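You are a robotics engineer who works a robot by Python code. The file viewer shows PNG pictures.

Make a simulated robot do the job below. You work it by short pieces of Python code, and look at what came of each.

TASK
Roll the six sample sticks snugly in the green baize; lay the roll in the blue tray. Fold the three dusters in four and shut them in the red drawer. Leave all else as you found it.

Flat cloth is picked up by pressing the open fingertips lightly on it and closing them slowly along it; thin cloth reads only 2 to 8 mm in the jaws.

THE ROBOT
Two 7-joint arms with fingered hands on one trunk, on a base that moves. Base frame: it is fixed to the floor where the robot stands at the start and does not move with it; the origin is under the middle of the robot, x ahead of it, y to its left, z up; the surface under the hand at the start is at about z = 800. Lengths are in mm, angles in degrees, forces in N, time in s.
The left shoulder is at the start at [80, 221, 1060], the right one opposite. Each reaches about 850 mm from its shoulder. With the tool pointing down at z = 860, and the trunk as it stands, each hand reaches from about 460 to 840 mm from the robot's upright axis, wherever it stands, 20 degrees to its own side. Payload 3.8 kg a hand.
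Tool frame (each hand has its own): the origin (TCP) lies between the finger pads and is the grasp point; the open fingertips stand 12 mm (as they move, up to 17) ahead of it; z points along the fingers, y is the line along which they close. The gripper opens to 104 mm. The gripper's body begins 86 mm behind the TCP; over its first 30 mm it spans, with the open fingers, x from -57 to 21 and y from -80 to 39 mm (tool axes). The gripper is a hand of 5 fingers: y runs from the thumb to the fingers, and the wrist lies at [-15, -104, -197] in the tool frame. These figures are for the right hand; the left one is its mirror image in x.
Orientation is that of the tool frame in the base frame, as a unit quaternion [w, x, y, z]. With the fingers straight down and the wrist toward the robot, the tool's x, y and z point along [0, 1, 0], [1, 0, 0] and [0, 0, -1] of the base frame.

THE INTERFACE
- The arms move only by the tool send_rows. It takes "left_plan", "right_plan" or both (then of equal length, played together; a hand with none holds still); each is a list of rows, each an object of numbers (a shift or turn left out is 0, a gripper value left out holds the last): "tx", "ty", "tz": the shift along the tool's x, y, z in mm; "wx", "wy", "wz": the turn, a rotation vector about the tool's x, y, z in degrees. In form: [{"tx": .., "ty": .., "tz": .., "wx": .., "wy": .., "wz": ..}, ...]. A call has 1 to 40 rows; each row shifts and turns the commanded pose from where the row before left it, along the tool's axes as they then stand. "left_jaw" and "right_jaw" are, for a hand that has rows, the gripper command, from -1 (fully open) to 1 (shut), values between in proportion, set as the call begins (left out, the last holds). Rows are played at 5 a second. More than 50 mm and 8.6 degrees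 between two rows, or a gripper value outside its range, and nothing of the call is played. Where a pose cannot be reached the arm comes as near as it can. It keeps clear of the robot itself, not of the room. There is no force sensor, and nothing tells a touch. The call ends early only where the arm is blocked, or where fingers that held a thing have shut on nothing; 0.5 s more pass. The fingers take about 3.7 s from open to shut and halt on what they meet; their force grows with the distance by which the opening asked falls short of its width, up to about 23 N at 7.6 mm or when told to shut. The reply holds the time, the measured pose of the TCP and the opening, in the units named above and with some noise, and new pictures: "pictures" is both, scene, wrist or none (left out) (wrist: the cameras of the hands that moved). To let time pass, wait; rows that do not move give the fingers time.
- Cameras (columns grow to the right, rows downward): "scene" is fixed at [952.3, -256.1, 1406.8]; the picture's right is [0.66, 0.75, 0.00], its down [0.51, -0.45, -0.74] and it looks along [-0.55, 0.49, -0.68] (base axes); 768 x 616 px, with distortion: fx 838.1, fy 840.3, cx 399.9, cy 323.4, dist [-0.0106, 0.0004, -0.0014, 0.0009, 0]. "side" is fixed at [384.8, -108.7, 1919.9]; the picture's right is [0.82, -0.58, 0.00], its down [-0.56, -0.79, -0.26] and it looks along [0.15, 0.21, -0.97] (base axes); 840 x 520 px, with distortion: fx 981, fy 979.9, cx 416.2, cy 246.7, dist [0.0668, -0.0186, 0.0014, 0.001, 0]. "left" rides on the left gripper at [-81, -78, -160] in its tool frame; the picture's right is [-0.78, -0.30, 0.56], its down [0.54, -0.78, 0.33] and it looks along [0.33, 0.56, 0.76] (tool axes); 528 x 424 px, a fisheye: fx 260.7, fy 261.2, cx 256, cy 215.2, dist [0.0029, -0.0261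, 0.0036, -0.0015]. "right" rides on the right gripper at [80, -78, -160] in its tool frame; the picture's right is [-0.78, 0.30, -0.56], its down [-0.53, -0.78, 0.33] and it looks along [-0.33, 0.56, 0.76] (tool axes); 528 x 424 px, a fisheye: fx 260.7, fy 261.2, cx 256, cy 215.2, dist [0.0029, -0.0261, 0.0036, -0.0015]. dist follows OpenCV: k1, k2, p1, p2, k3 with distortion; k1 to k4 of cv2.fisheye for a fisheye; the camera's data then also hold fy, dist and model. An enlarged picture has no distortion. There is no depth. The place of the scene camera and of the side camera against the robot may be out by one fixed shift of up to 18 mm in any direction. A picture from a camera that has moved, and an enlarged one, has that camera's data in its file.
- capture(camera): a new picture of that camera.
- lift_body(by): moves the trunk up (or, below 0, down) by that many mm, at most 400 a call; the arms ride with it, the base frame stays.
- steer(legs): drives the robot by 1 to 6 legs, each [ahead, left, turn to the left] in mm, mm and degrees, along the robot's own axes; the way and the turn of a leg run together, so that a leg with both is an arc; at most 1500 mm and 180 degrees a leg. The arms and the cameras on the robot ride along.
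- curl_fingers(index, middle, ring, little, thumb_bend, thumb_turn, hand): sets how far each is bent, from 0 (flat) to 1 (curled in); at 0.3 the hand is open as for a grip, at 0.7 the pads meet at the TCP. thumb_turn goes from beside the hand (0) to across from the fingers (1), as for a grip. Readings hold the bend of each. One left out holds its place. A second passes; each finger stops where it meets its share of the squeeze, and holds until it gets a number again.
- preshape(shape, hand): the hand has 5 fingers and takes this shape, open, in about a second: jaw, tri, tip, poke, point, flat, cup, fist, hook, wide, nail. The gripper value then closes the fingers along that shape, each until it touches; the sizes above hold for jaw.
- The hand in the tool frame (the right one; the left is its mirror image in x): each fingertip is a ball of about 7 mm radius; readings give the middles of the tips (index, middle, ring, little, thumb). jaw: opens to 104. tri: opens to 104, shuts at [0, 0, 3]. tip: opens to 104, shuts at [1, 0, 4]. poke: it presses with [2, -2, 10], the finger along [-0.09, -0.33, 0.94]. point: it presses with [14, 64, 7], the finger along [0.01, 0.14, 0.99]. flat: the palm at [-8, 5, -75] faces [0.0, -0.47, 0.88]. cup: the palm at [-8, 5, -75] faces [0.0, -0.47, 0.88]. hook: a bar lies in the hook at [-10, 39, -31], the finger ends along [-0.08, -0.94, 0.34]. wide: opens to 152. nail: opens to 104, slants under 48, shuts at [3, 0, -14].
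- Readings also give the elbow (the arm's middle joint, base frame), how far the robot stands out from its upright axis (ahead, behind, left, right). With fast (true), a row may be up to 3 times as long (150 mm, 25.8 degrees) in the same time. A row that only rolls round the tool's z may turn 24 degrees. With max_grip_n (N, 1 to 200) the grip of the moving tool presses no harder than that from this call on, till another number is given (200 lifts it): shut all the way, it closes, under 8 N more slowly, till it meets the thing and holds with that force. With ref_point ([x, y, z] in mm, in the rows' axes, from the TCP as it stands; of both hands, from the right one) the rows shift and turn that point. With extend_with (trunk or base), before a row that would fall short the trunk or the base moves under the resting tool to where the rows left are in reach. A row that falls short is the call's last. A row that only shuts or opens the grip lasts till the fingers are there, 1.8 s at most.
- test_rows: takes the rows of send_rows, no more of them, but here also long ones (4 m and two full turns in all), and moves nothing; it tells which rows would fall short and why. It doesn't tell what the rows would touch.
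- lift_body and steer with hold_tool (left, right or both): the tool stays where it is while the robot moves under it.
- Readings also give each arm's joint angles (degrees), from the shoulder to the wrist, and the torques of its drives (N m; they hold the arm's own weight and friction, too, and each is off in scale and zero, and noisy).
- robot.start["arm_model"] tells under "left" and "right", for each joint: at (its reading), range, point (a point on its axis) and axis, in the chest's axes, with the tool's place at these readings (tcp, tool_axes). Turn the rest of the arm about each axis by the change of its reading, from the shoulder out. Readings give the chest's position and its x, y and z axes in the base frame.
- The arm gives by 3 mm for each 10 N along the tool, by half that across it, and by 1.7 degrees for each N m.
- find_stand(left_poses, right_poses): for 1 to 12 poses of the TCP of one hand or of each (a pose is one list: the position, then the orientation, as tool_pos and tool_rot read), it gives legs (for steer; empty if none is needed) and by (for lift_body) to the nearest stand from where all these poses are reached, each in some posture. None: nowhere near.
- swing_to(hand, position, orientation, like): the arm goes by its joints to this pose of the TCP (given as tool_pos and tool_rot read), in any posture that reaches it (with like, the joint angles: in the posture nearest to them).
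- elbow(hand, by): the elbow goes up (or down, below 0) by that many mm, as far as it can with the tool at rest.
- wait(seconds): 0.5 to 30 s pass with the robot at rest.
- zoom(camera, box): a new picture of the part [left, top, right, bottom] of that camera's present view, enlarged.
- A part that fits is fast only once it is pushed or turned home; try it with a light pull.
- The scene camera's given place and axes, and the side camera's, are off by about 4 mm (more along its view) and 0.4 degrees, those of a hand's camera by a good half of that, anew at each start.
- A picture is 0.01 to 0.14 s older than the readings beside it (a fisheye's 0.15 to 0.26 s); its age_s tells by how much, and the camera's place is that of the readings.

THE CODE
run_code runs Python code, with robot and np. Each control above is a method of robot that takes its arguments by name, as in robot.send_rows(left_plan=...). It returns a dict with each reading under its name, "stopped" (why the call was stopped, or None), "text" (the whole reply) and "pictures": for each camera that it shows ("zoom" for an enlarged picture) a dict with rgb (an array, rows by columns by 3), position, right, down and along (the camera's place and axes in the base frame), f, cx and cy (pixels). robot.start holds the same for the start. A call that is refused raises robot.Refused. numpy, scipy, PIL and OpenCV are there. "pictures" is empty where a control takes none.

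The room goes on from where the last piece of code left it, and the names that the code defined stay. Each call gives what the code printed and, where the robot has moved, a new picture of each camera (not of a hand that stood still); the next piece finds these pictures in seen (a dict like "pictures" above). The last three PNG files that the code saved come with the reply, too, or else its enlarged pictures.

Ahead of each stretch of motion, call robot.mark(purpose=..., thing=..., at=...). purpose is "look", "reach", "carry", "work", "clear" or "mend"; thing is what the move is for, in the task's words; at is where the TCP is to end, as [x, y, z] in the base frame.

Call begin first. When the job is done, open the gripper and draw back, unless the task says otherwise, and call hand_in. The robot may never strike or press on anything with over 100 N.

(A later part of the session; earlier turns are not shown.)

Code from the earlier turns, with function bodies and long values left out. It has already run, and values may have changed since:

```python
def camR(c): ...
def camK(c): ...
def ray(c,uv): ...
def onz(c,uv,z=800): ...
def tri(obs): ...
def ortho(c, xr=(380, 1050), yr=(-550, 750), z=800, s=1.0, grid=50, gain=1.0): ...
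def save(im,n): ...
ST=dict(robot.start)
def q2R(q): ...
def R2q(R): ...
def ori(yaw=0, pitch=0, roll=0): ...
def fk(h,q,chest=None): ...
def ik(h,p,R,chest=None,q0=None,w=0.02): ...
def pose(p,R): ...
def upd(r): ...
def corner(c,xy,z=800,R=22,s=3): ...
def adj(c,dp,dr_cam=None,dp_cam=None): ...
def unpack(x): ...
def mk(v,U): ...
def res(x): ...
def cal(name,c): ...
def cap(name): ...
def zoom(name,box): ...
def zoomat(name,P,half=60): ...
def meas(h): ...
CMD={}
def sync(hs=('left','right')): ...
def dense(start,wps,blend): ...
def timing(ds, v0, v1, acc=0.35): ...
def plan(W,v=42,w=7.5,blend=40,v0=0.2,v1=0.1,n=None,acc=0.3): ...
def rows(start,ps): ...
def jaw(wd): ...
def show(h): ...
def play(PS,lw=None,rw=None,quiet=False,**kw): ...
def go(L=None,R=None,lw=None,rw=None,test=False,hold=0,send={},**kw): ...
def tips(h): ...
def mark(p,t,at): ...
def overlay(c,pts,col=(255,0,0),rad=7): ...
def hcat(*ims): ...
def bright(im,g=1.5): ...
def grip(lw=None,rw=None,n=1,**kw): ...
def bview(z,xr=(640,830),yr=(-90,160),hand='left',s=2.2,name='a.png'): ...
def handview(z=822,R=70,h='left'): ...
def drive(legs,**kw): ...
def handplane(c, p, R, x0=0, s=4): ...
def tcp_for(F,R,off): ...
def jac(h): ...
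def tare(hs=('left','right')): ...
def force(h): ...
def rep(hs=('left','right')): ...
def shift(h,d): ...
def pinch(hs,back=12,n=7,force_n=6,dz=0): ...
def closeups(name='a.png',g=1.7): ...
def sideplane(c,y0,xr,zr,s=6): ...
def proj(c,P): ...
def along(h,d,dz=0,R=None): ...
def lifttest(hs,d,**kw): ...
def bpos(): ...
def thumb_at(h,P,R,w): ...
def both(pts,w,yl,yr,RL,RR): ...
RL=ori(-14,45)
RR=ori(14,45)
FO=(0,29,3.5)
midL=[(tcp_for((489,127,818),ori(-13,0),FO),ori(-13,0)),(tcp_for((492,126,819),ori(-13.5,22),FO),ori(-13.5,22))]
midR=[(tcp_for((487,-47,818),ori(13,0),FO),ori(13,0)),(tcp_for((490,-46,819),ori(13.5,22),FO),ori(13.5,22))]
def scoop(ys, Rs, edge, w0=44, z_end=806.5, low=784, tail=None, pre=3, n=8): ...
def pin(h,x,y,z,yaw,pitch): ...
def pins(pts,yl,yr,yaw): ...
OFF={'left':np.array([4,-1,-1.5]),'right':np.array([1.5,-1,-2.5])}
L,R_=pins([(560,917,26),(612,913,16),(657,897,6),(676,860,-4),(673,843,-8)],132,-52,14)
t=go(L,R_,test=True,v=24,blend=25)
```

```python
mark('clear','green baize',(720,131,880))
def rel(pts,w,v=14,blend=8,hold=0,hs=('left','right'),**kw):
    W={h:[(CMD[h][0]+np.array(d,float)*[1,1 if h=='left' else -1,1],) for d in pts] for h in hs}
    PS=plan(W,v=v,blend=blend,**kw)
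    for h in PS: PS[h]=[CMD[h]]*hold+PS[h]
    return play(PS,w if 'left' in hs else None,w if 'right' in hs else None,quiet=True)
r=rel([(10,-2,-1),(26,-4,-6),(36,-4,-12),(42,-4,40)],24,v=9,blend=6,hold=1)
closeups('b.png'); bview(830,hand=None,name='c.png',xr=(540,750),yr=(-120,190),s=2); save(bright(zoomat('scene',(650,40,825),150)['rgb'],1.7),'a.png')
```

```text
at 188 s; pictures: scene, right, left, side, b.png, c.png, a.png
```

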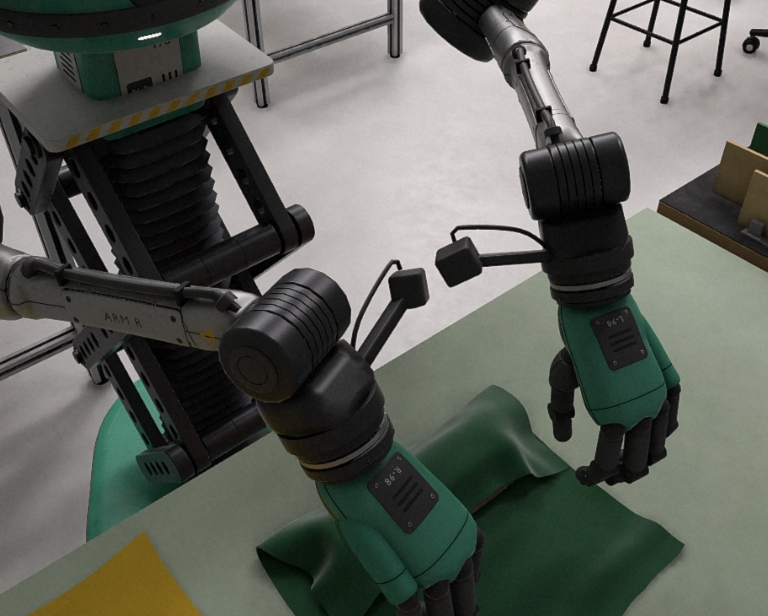

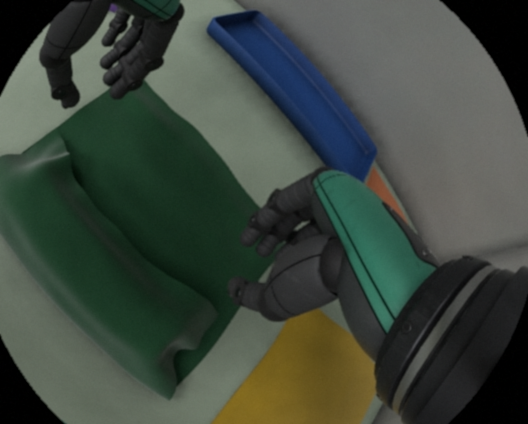

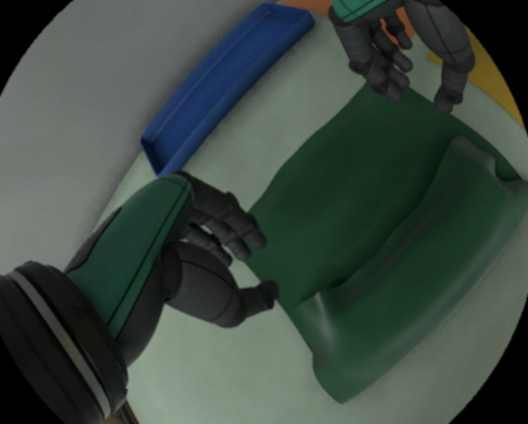

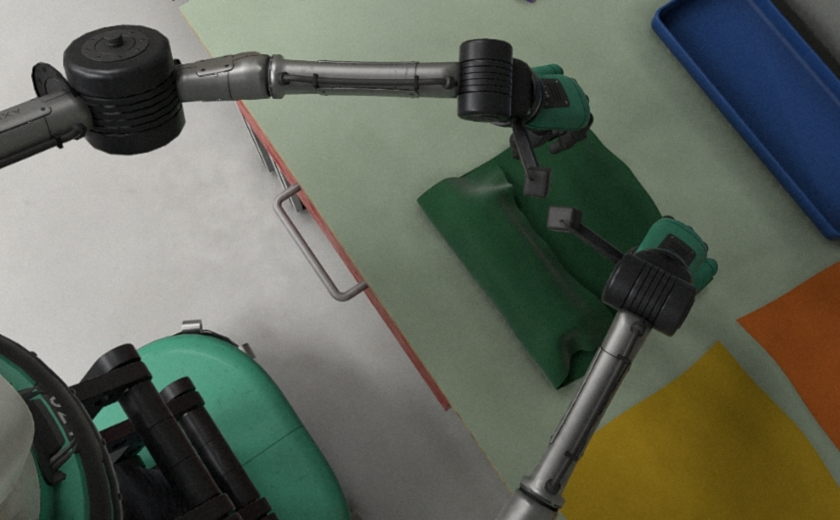

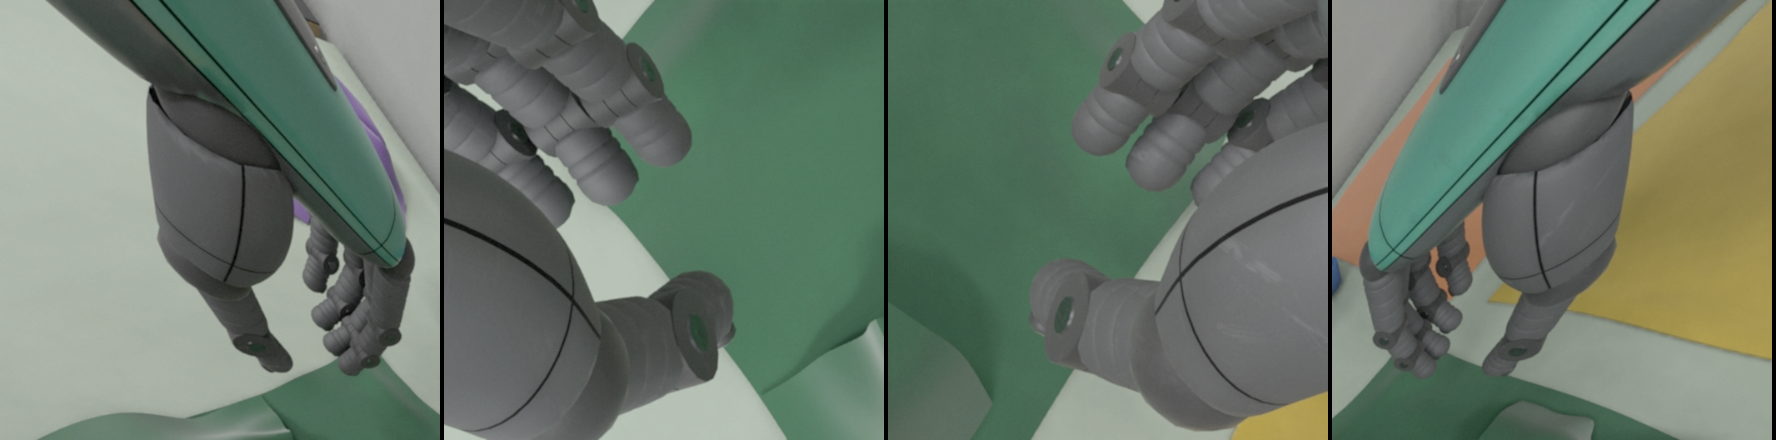

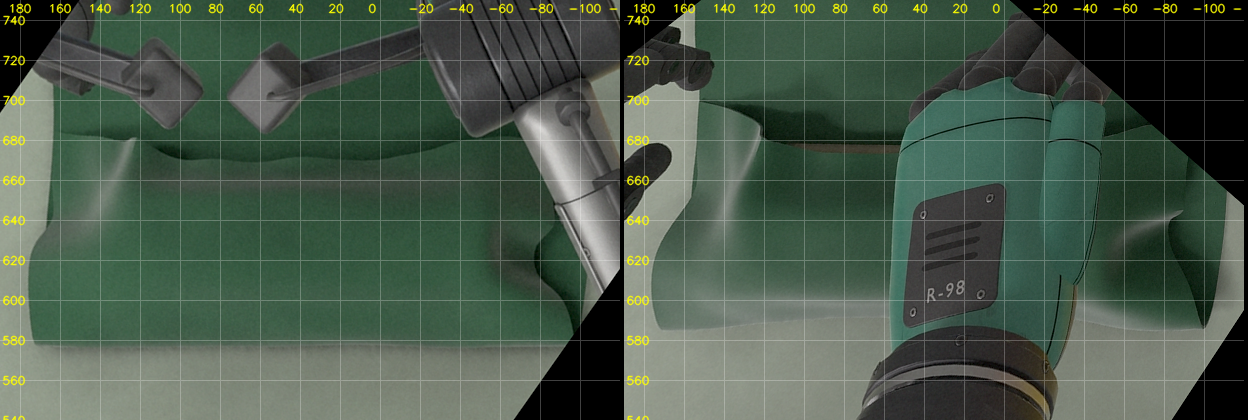

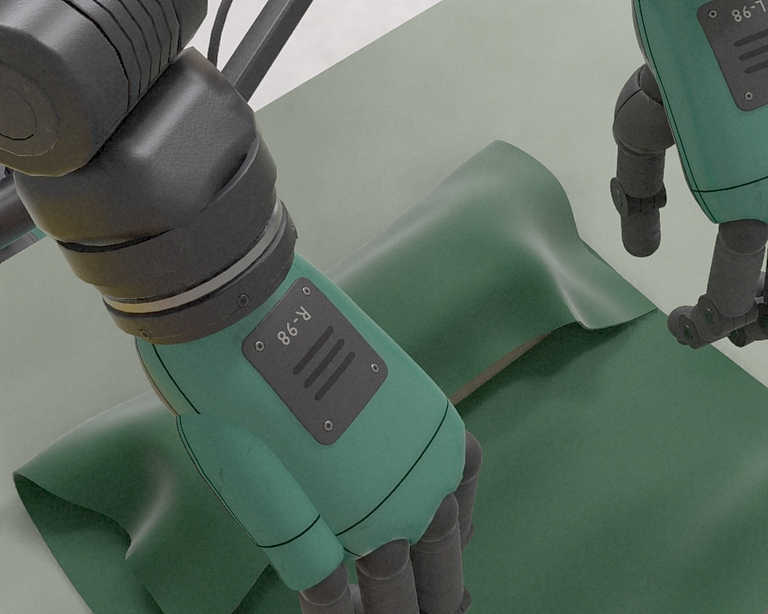

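```python
mark('reach','green baize',(799,150,816))
r=drive([[205,0,0]],hold_tool='both')
RL=ori(-90,2); RR=ori(90,2)
Lw=[((780,150,885),ori(-60,0)),((799,149,845),RL)]; Rw=[((780,-72,885),ori(60,0)),((799,-73,845),RR)]
t=go(Lw+[((799,149,812),)],Rw+[((799,-73,812),)],test=True)
if 'short' not in t:
    r=go(Lw,Rw,lw=54,rw=54,w=8.2,blend=20)
    save(hcat(handview(807.5,h='left'),handview(806.5,h='right')),'a.png'); closeups('b.png')
    kw=dict(xr=(560,860),yr=(-140,220),z=809,s=1.5,gain=1.8,grid=20)
    save(hcat(ortho(cap('side'),**kw),ortho(cap('left'),**kw),ortho(cap('right'),**kw)),'c.png')
```

```text
base [275.8, 107.8, -0.2] chest [267.5, 107.9, 1206.5] [510.0, 380.0, 420.0, 500.0] [('left', array([718.1, 126.5, 885.9])), ('right', array([716.4, -49.6, 885.4]))]
14 every row is in reach
left fingertips at the last pose, as now bent (base frame): [[793.0, 130.0, 809.0], [810.0, 130.0, 809.0], [826.0, 129.0, 813.0], [842.0, 128.0, 825.0], [799.0, 169.0, 809.0]]
right fingertips at the last pose, as now bent (base frame): [[793.0, -54.0, 809.0], [810.0, -54.0, 809.0], [827.0, -53.0, 812.0], [842.0, -52.0, 825.0], [799.0, -93.0, 809.0]]
left pos [798.2 149.  845.1] err [-0.8  0.   0.1] [ 0.1 -0.1 -0.2] w 53.1 q [ 58.  27. -59.  72.  88. -68. -60.] elb [536.1, 436.9, 1052.1] tau [13.56, 0.54, 6.75, 4.66, 0.57, 0.46, 0.13]
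right pos [799.  -72.8 845. ] err [0.  0.2 0. ] [0.2 0.1 0.1] w 53.1 q [ 50.  35. -42.  71.  88. -81. -74.] elb [495.9, -267.9, 1040.9] tau [10.89, 1.71, 6.54, 2.15, 1.04, 0.1, -0.11]
at 196 s; pictures: scene, right, left, side, a.png, b.png, c.png
```

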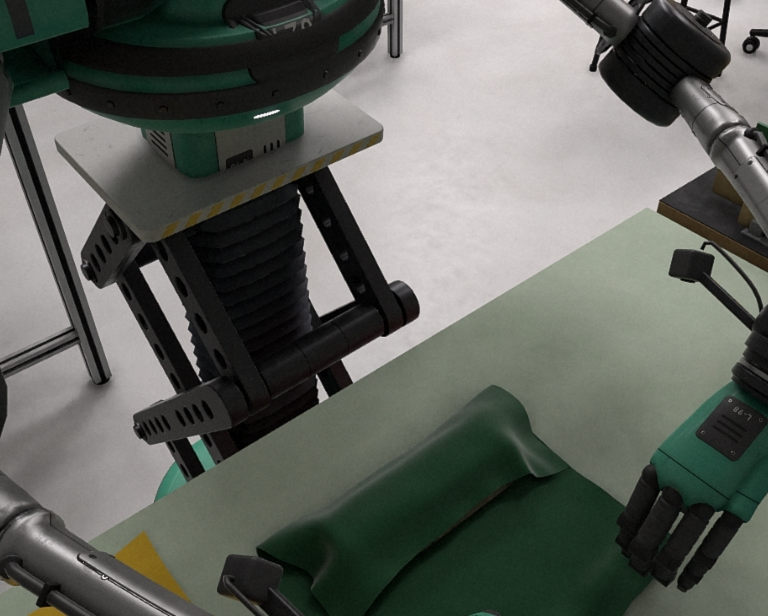

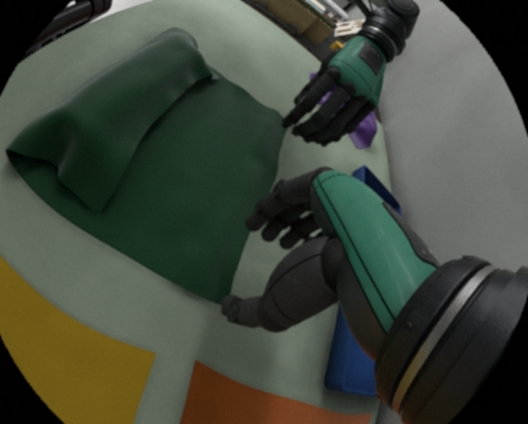

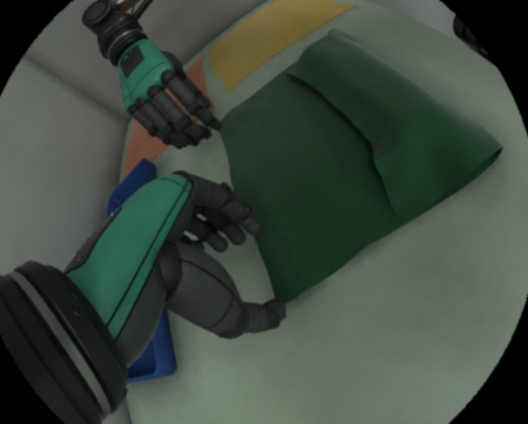

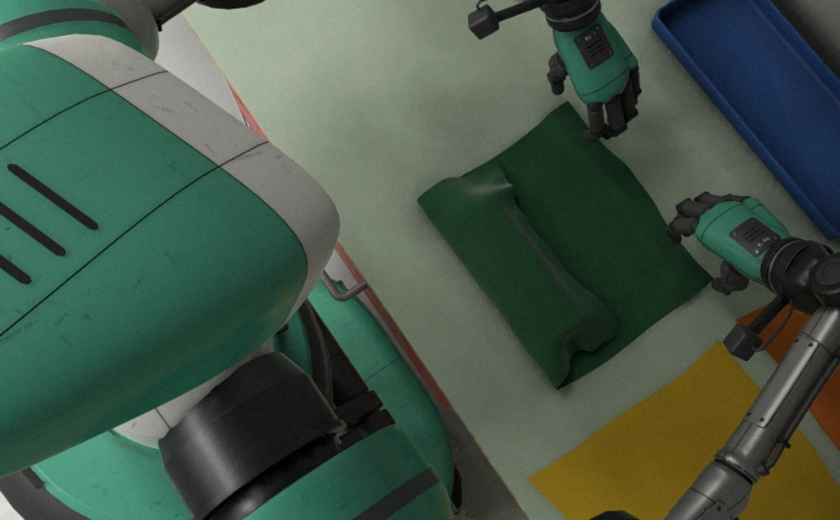

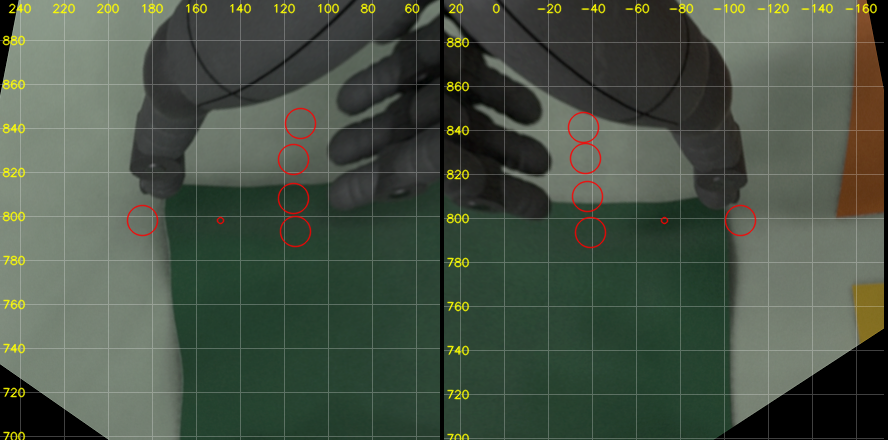

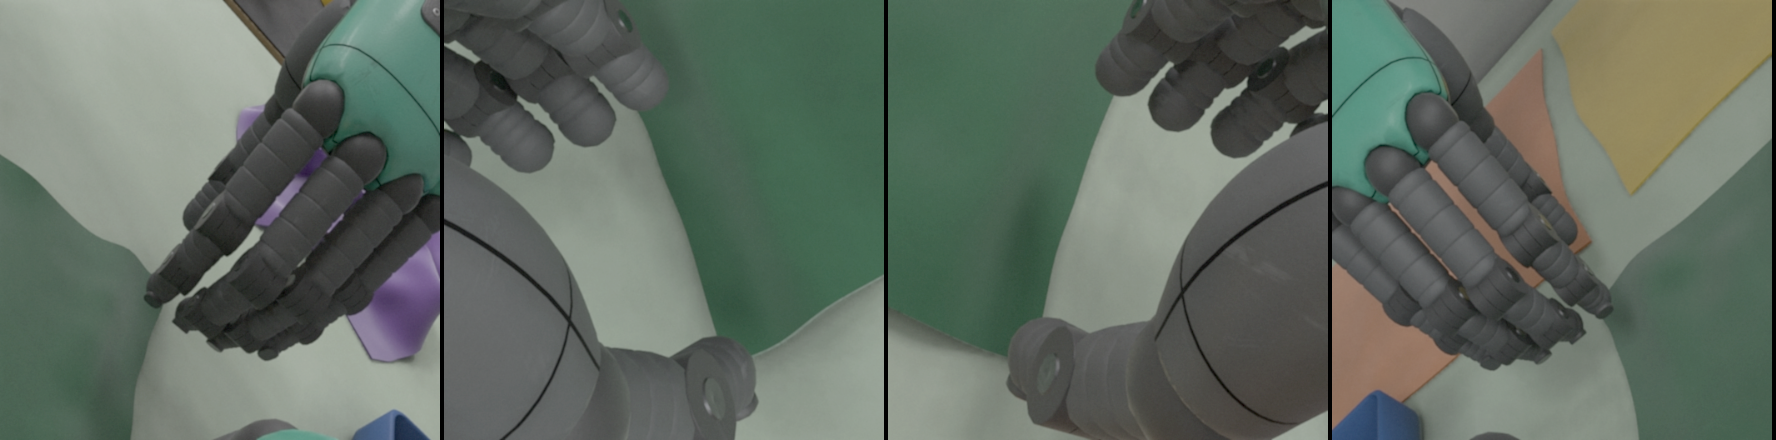

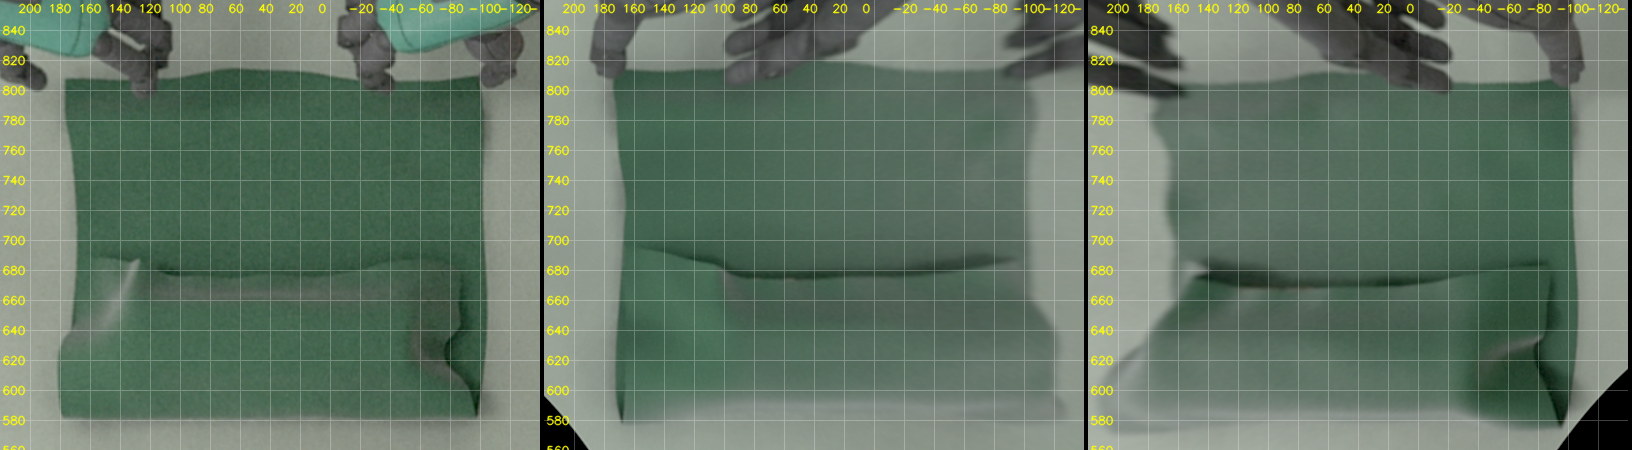

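```python
import inspect
print({k:ST[k] for k in ST if k not in('text','pictures','arm_model')})
print(CMD)
c=cap('side'); s=cap('scene')
save(c['rgb'],'a.png'); save(s['rgb'],'b.png')
save(ortho(c,xr=(420,1120),yr=(-500,600),z=809,s=1.2,gain=1.3),'c.png')
```

```text
{'stopped': None, 'time_s': 195.6, 'left_tool_pos': [798.2, 149.0, 845.1], 'left_tool_rot': [0.017, 1.0, -0.002, 0.001], 'left_width': 53.1, 'left_shape': 'jaw', 'left_bend': [0.49, 0.49, 0.49, 0.49, 0.5, 1.0], 'left_fingertips': [[-5.3, 34.1, 3.5], [10.1, 33.3, 4.0], [27.8, 33.3, 0.0], [44.0, 36.9, -12.3], [-0.2, -35.5, 3.0]], 'left_joint angles': [57.9, 26.9, -58.9, 72.5, 88.5, -68.5, -59.8], 'left_joint torques': [13.56, 0.54, 6.75, 4.66, 0.57, 0.46, 0.13], 'left_elbow': [536.1, 436.9, 1052.1], 'right_tool_pos': [799.0, -72.8, 845.0], 'right_tool_rot': [-0.001, -0.001, 1.0, 0.019], 'right_width': 53.1, 'right_shape': 'jaw', 'right_bend': [0.49, 0.49, 0.49, 0.49, 0.49, 1.0], 'right_fingertips': [[5.4, 33.3, 3.9], [-10.9, 34.8, 3.9], [-28.2, 35.5, 0.5], [-41.9, 36.8, -11.6], [0.3, -35.1, 3.7]], 'right_joint angles': [49.6, 35.4, -41.8, 71.0, 88.3, -80.7, -73.6], 'right_joint torques': [10.89, 1.71, 6.54, 2.15, 1.04, 0.1, -0.11], 'right_elbow': [495.9, -267.9, 1040.9], 'trunk travel left (down, up)': [-278.0, 178.0], 'robot x, y, heading': [275.7, 107.8, -0.2], 'stands out': [590.0, 380.0, 410.0, 450.0], 'chest position': [267.5, 108.0, 1206.5], 'chest axes': [[0.9963, -0.0067, -0.0852], [0.0067, 1.0, 0.0], [0.0852, -0.0006, 0.9964]], "left joints allow a turn about the tool's z of": [50.0, -160.0], "right joints allow a turn about the tool's z of": [200.0, -100.0]}
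{'left': (array([799., 149., 845.]), Rotation.from_matrix(array([[ 1.,  0.,  0.],
                            [ 0., -1., -0.],
                            [ 0.,  0., -1.]]))), 'right': (array([799., -73., 845.]), Rotation.from_matrix(array([[-1.,  0.,  0.],
                            [ 0.,  1.,  0.],
                            [-0.,  0., -1.]])))}
at 196 s; pictures: a.png, b.png, c.png
```

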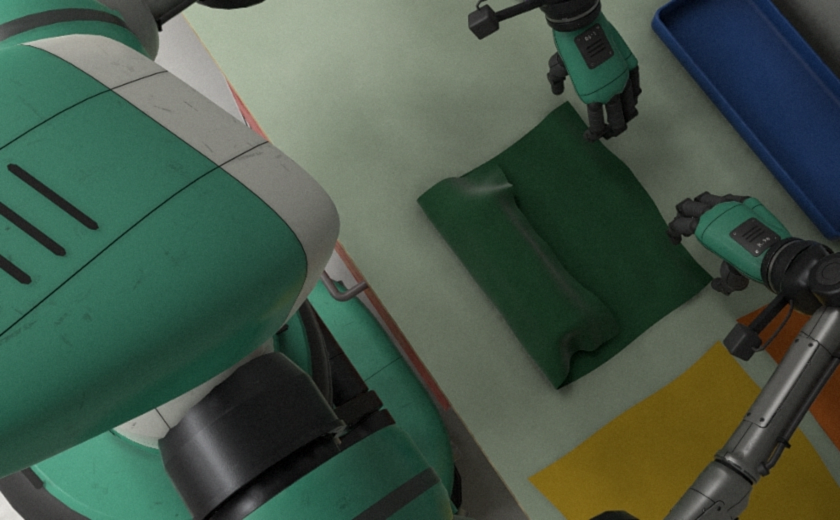

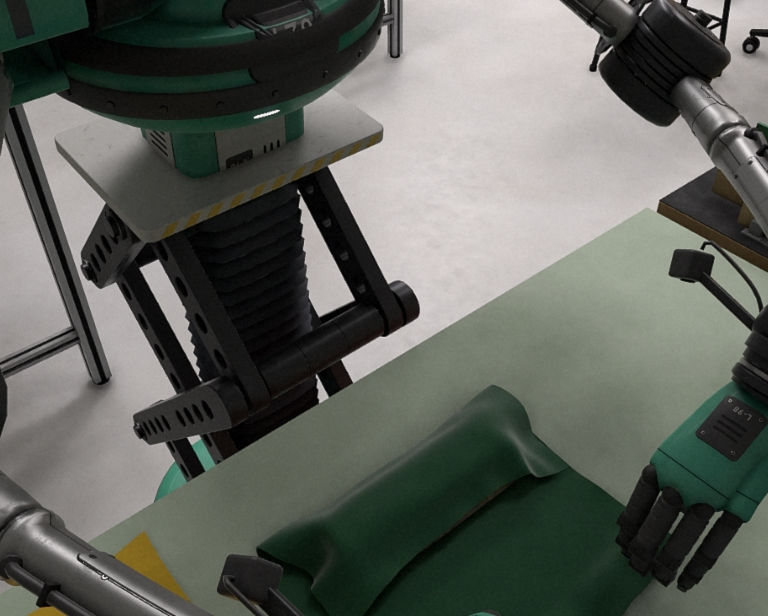

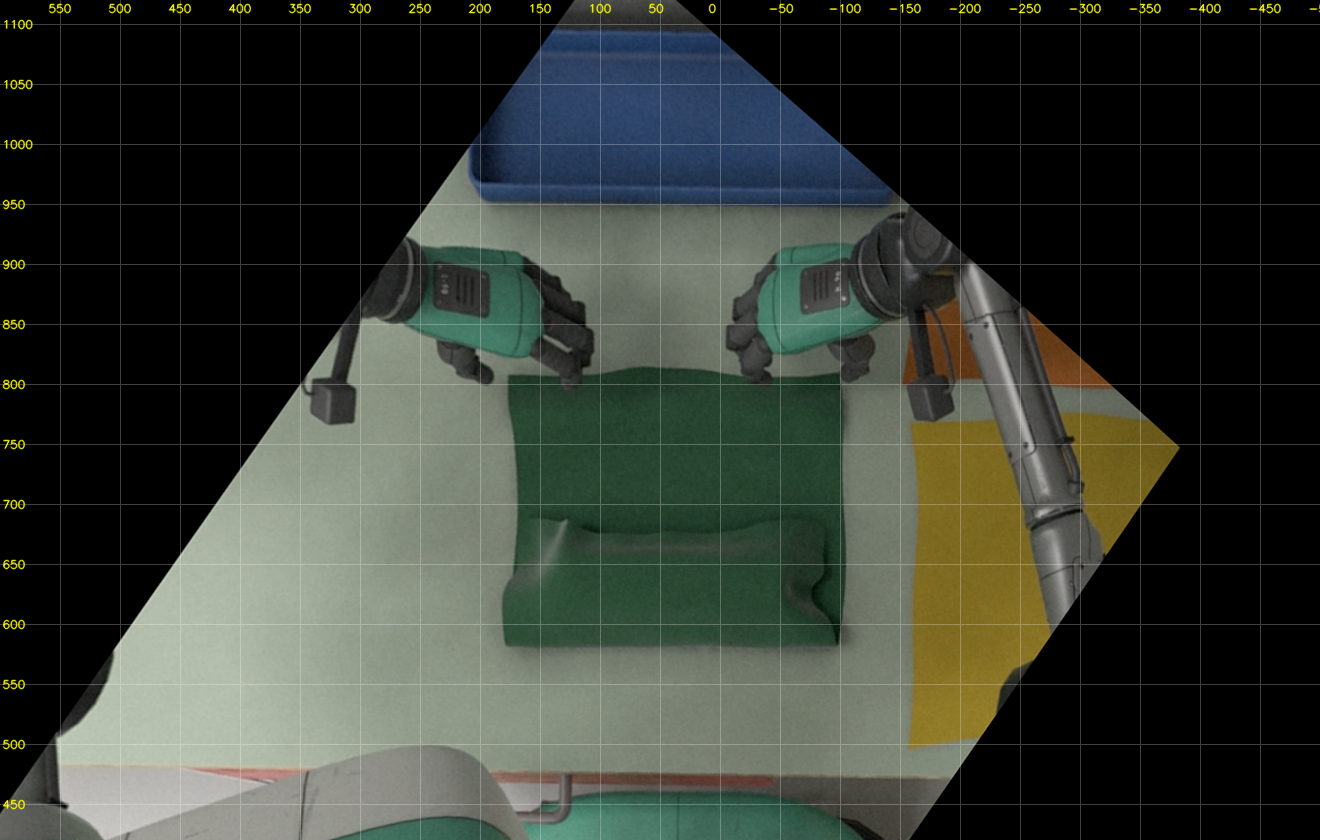

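```python
tare()
mark('reach','green baize (outer flap corners)',(799,149,812))
r=go([(np.array([799.,149,812.5]),ori(-90,2))],[(np.array([798.,-73,812.0]),ori(90,2))],v=20,send=dict(quiet=True))
rep()
save(hcat(handview(809,h='left'),handview(809,h='right')),'a.png')
```

```text
left z 816.7 cmd 812.5 F (array([-0.4,  0.7,  8.1]), 7.5) w 54.2 tips [ 34.1   3.5  33.3   4.   33.3   0.  -35.7   2.8]
right z 815.5 cmd 812.0 F (array([1.3, 0.2, 4.6]), 5.2) w 53.9 tips [ 33.3   3.9  34.8   3.9  35.5   0.5 -36.    2.5]
at 197 s; pictures: scene, right, left, side, a.png
```

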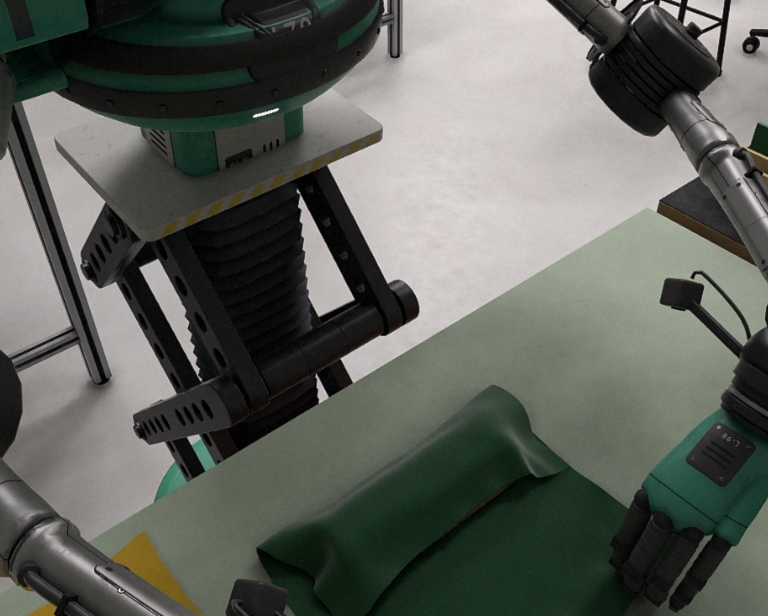

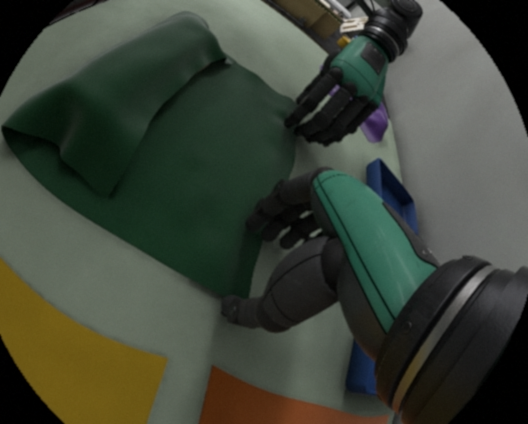

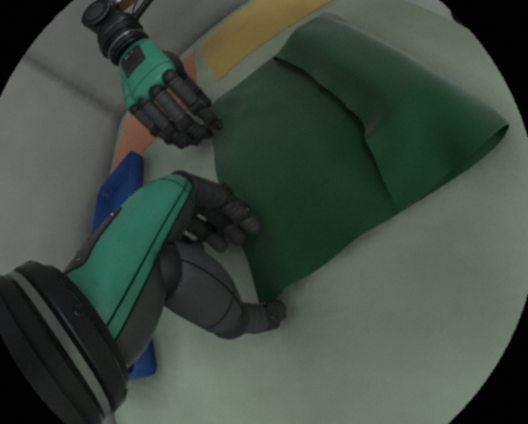

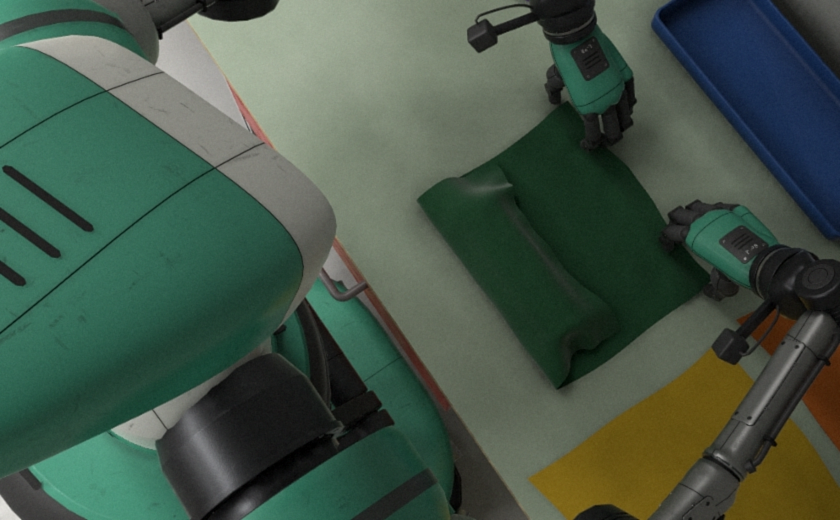

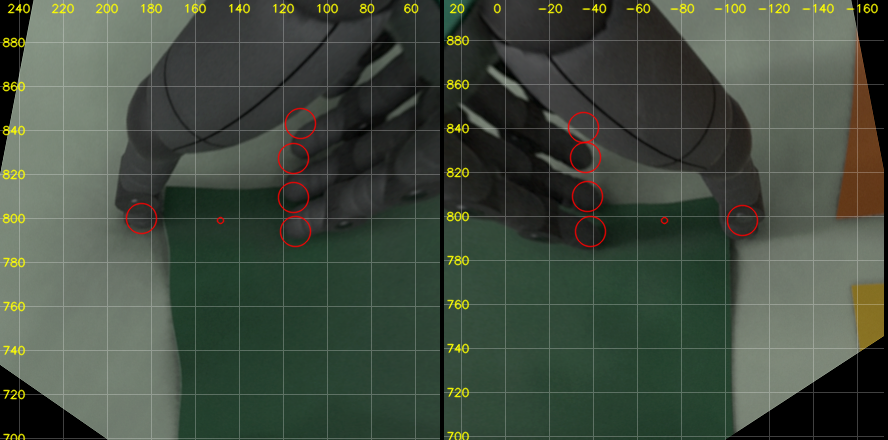

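```python
mark('work','green baize (outer flap corners)',(799,122,812))
PS={}
n=10
for h,sg in(('left',-1),('right',1)):
    p,R=CMD[h]
    PS[h]=[(p+np.array([0,sg*26*(i+1)/n,-0.5*(i+1)/n]),ori(sg*90,2+3*(i+1)/n)) for i in range(n)]
    PS[h]+=[PS[h][-1]]*3
r=play(PS,0,0,quiet=True,max_grip_n=25); rep()
save(hcat(handview(812,h='left'),handview(812,h='right')),'a.png')
closeups('b.png')
```

```text
left z 816.7 cmd 812.0 F (array([-0.4,  3.9,  8.4]), 5.7) w 1.4 tips [ -6.9  -0.2  -6.2   0.9   0.3   0.6 -21.9   2.1]
right z 815.2 cmd 811.5 F (array([-1.2, -1.7,  6.5]), 5.2) w 0.0 tips [ -5.1   0.4  -3.6   2.3   0.4  -0.1 -18.9   1.7]
at 200 s; pictures: scene, right, left, side, a.png, b.png
```

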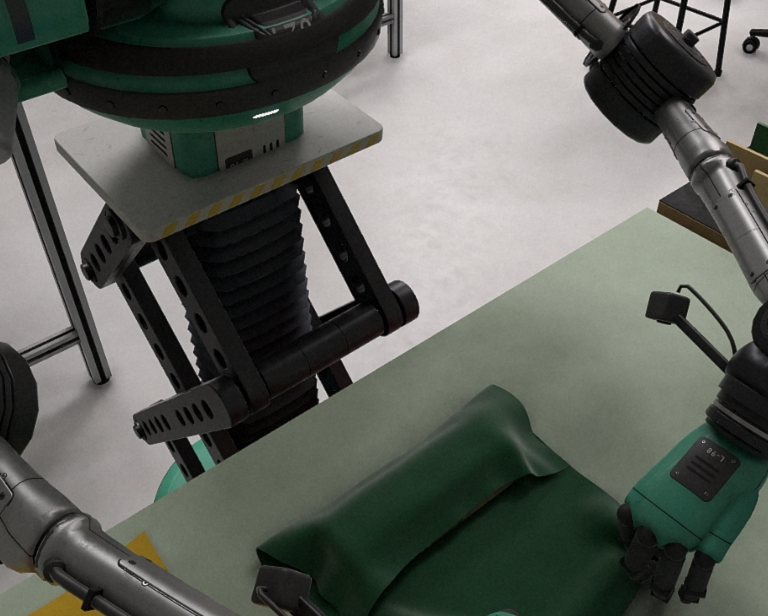

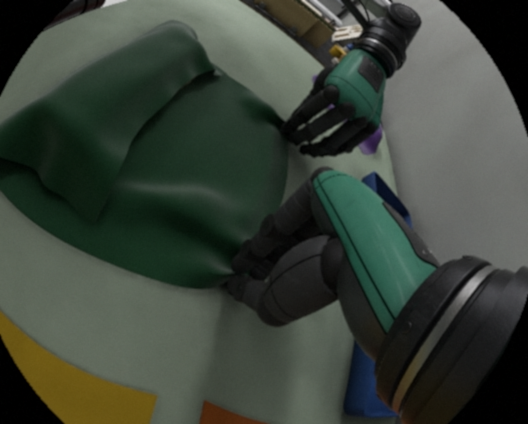

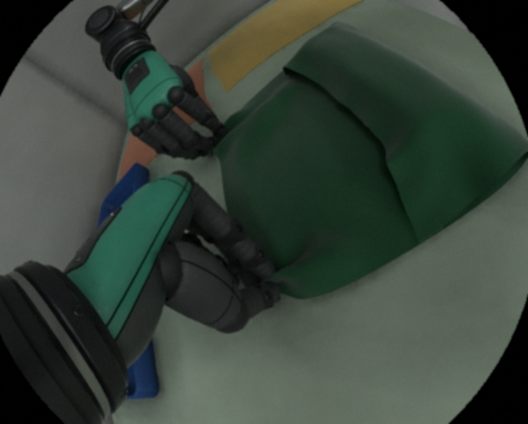

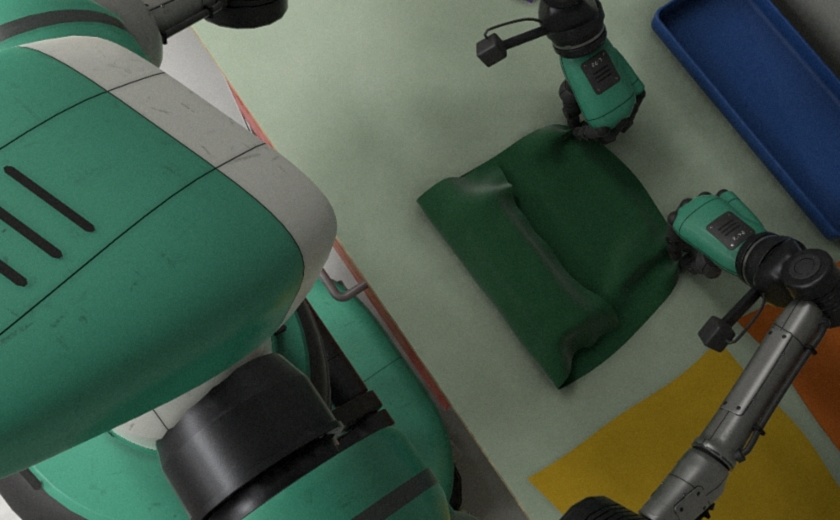

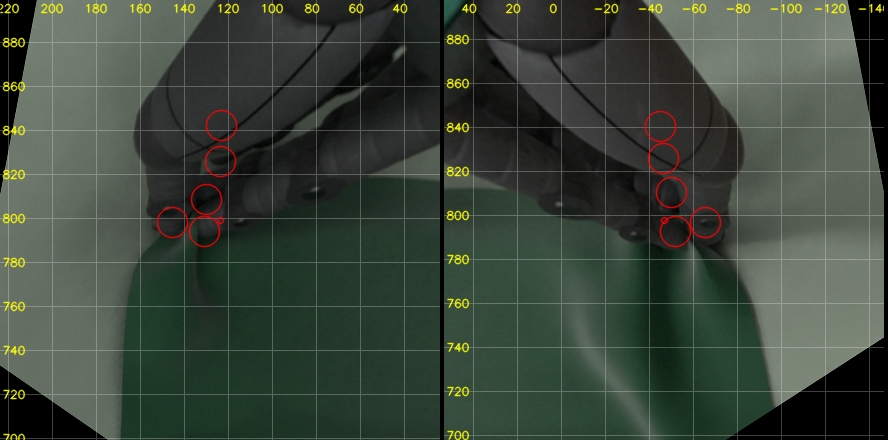

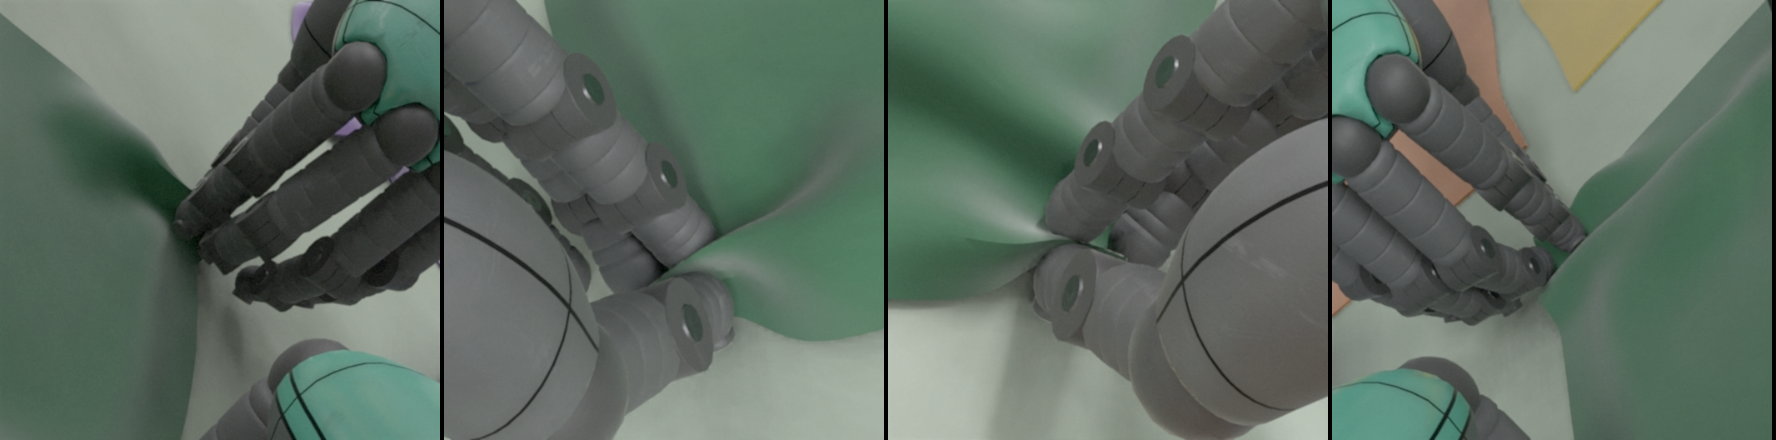

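```python
mark('work','green baize (outer flap)',(783,128,862))
r=go([(np.array([797.,124,825]),ori(-90,5)),(np.array([783.,128,862]),ori(-90,5))],[(np.array([796.,-49,825]),ori(90,5)),(np.array([782.,-56,862]),ori(90,5))],0,0,v=16,blend=10,send=dict(quiet=True))
rep()
closeups('b.png')
```

```text
left z 862.3 cmd 862.0 F (array([-0.2, -0. , -0.2]), -0.2) w 0.9 tips [ -6.9  -0.2  -6.2   0.9   0.3   0.6 -20.7   2.5]
right z 862.6 cmd 862.0 F (array([ 0.4,  0.4, -0.2]), 0.1) w 0.0 tips [ -5.2   0.8  -3.6   2.3   0.4  -0.1 -18.9   1.7]
at 202 s; pictures: scene, right, left, side, b.png
```

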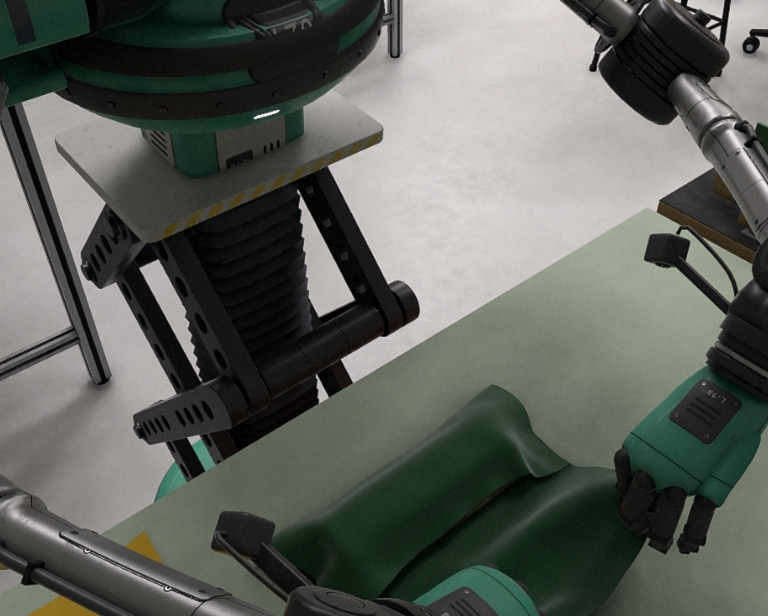

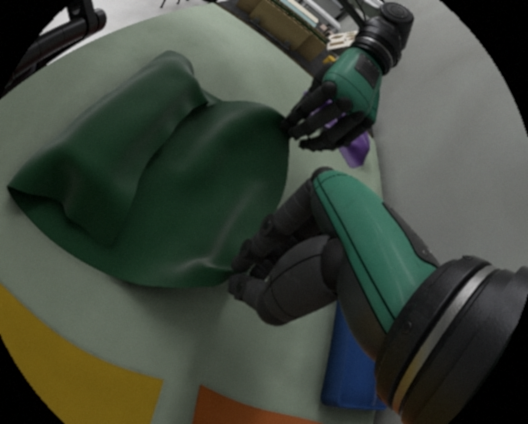

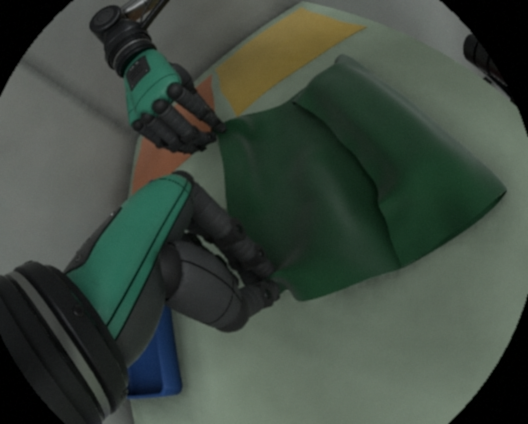

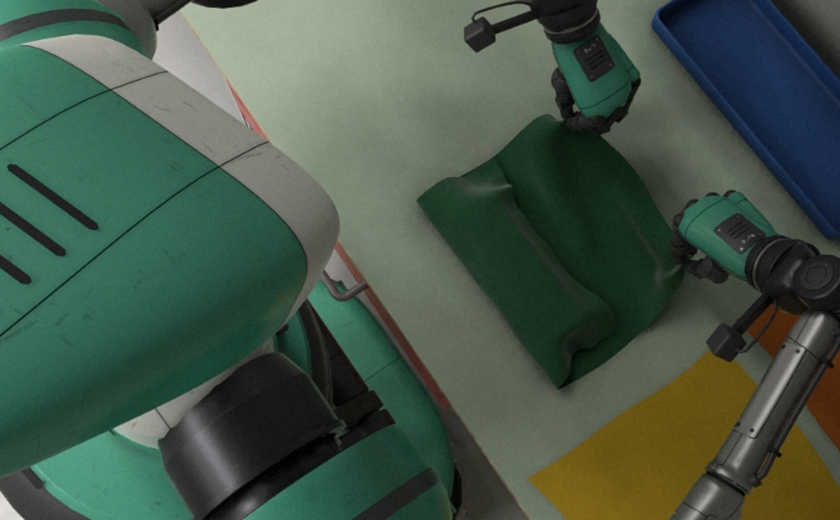

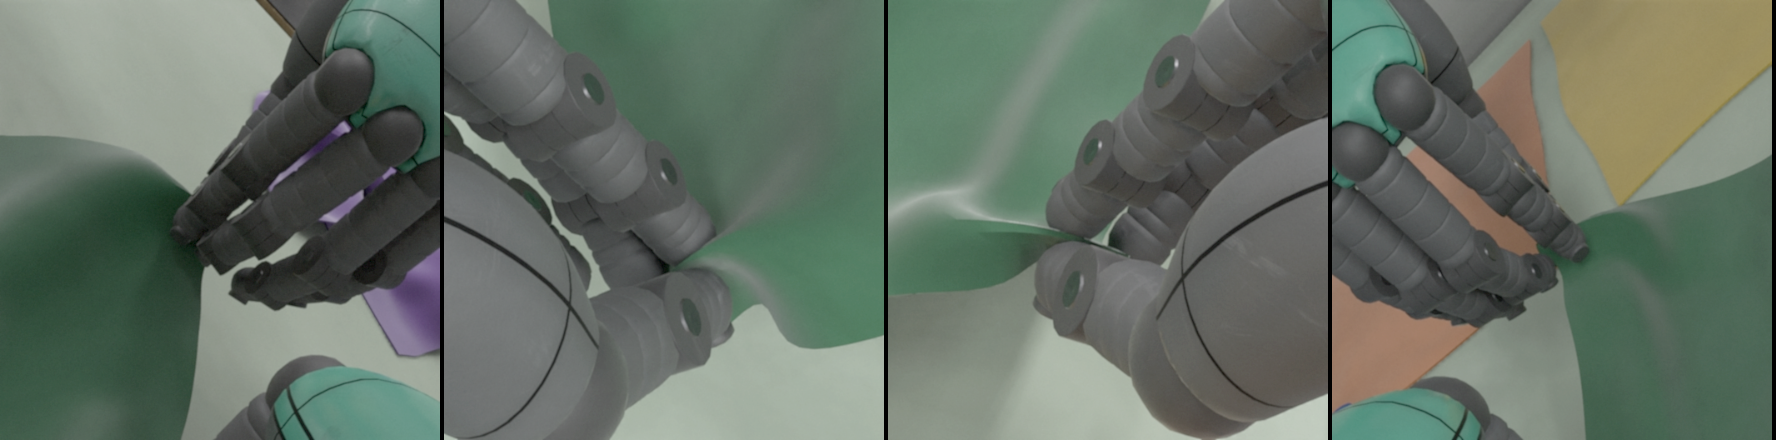

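```python
def wrap_pts(rollmax,end=(580,830)):
    # pinch point path (true frame) x,z, roll fraction
    P=[(748,898,0.25),(700,927,0.45),(660,930,0.6),(612,915,0.8),(580,880,0.95),(572,850,1),(end[0],end[1],1)]
    L=[];R=[]
    for x,z,f in P:
        RL=ori(-90,5,rollmax*f); RR=ori(90,5,-rollmax*f)
        L.append((tcp_for(np.array([x,141,z])+OFF['left'],RL,(0,-13.5,1.5)),RL))
        R.append((tcp_for(np.array([x,-69,z])+OFF['right'],RR,(0,-12,1.5)),RR))
    return L,R
print(OFF, tips('left'),tips('right'))
for rm in (30,45,55):
    L,R=wrap_pts(rm); print(rm,L[-1][0],R[-1][0]); go(L,R,test=True,v=25,blend=15)
bview(835,xr=(560,840),yr=(-130,200),hand=None,s=2.2)
```

```text
{'left': array([ 4. , -1. , -1.5]), 'right': array([ 1.5, -1. , -2.5])} [[777.6 134.6 861.9]
 [791.8 133.8 860.9]
 [809.4 127.4 861.8]
 [825.6 127.  875.3]
 [781.1 148.1 858.1]] [[775.4 -60.6 861.4]
 [793.9 -58.9 859.9]
 [809.6 -55.1 862.6]
 [824.4 -54.2 874.9]
 [780.5 -74.2 859.2]]
30 [583.2 126.7 831. ] [580.8 -58.2 829.8]
15 every row is in reach
left fingertips at the last pose, as now bent (base frame): [[579.0, 133.0, 829.0], [591.0, 134.0, 835.0], [607.0, 128.0, 844.0], [614.0, 128.0, 864.0], [583.0, 147.0, 828.0]]
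right fingertips at the last pose, as now bent (base frame): [[576.0, -62.0, 826.0], [592.0, -62.0, 834.0], [605.0, -59.0, 844.0], [612.0, -59.0, 862.0], [581.0, -76.0, 826.0]]
45 [582.9 126.6 830.7] [580.4 -58.1 829.6]
15 left hand would fall short: row 11 (row 11: joint 4 at its end (1 is at the shoulder); short by 24.0 mm and 3.0 degrees; another posture of the arm reaches the last pose; with extend_with the robot looks for a place from which the rows are in reach)
right hand would fall short: row 10, 11 (row 10: joint 4 at its end (1 is at the shoulder); short by 11.0 mm and 2.0 degrees; another posture of the arm reaches the last pose; with extend_with the robot looks for a place from which the rows are in reach)
left fingertips at the last pose, as now bent (base frame): [[579.0, 133.0, 827.0], [590.0, 134.0, 836.0], [602.0, 128.0, 850.0], [604.0, 129.0, 871.0], [583.0, 147.0, 827.0]]
right fingertips at the last pose, as now bent (base frame): [[577.0, -62.0, 824.0], [590.0, -62.0, 836.0], [600.0, -59.0, 849.0], [602.0, -59.0, 869.0], [581.0, -76.0, 826.0]]
55 [582.8 126.6 830.5] [580.3 -58.1 829.4]
15 left hand would fall short: row 10, 11 (row 10: joint 4 at its end (1 is at the shoulder); short by 18.0 mm and 3.0 degrees; another posture of the arm reaches the last pose; with extend_with the robot looks for a place from which the rows are in reach)
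right hand would fall short: row 9, 10, 11 (row 9: joint 4 at its end (1 is at the shoulder); short by 5.0 mm and 1.0 degrees; another posture of the arm reaches the last pose; with extend_with the robot looks for a place from which the rows are in reach)
left fingertips at the last pose, as now bent (base frame): [[580.0, 133.0, 827.0], [588.0, 134.0, 838.0], [599.0, 128.0, 853.0], [596.0, 129.0, 874.0], [583.0, 147.0, 828.0]]
right fingertips at the last pose, as now bent (base frame): [[577.0, -62.0, 824.0], [589.0, -62.0, 838.0], [596.0, -60.0, 852.0], [595.0, -59.0, 872.0], [581.0, -76.0, 826.0]]
at 202 s; pictures: scene, side, a.png
```

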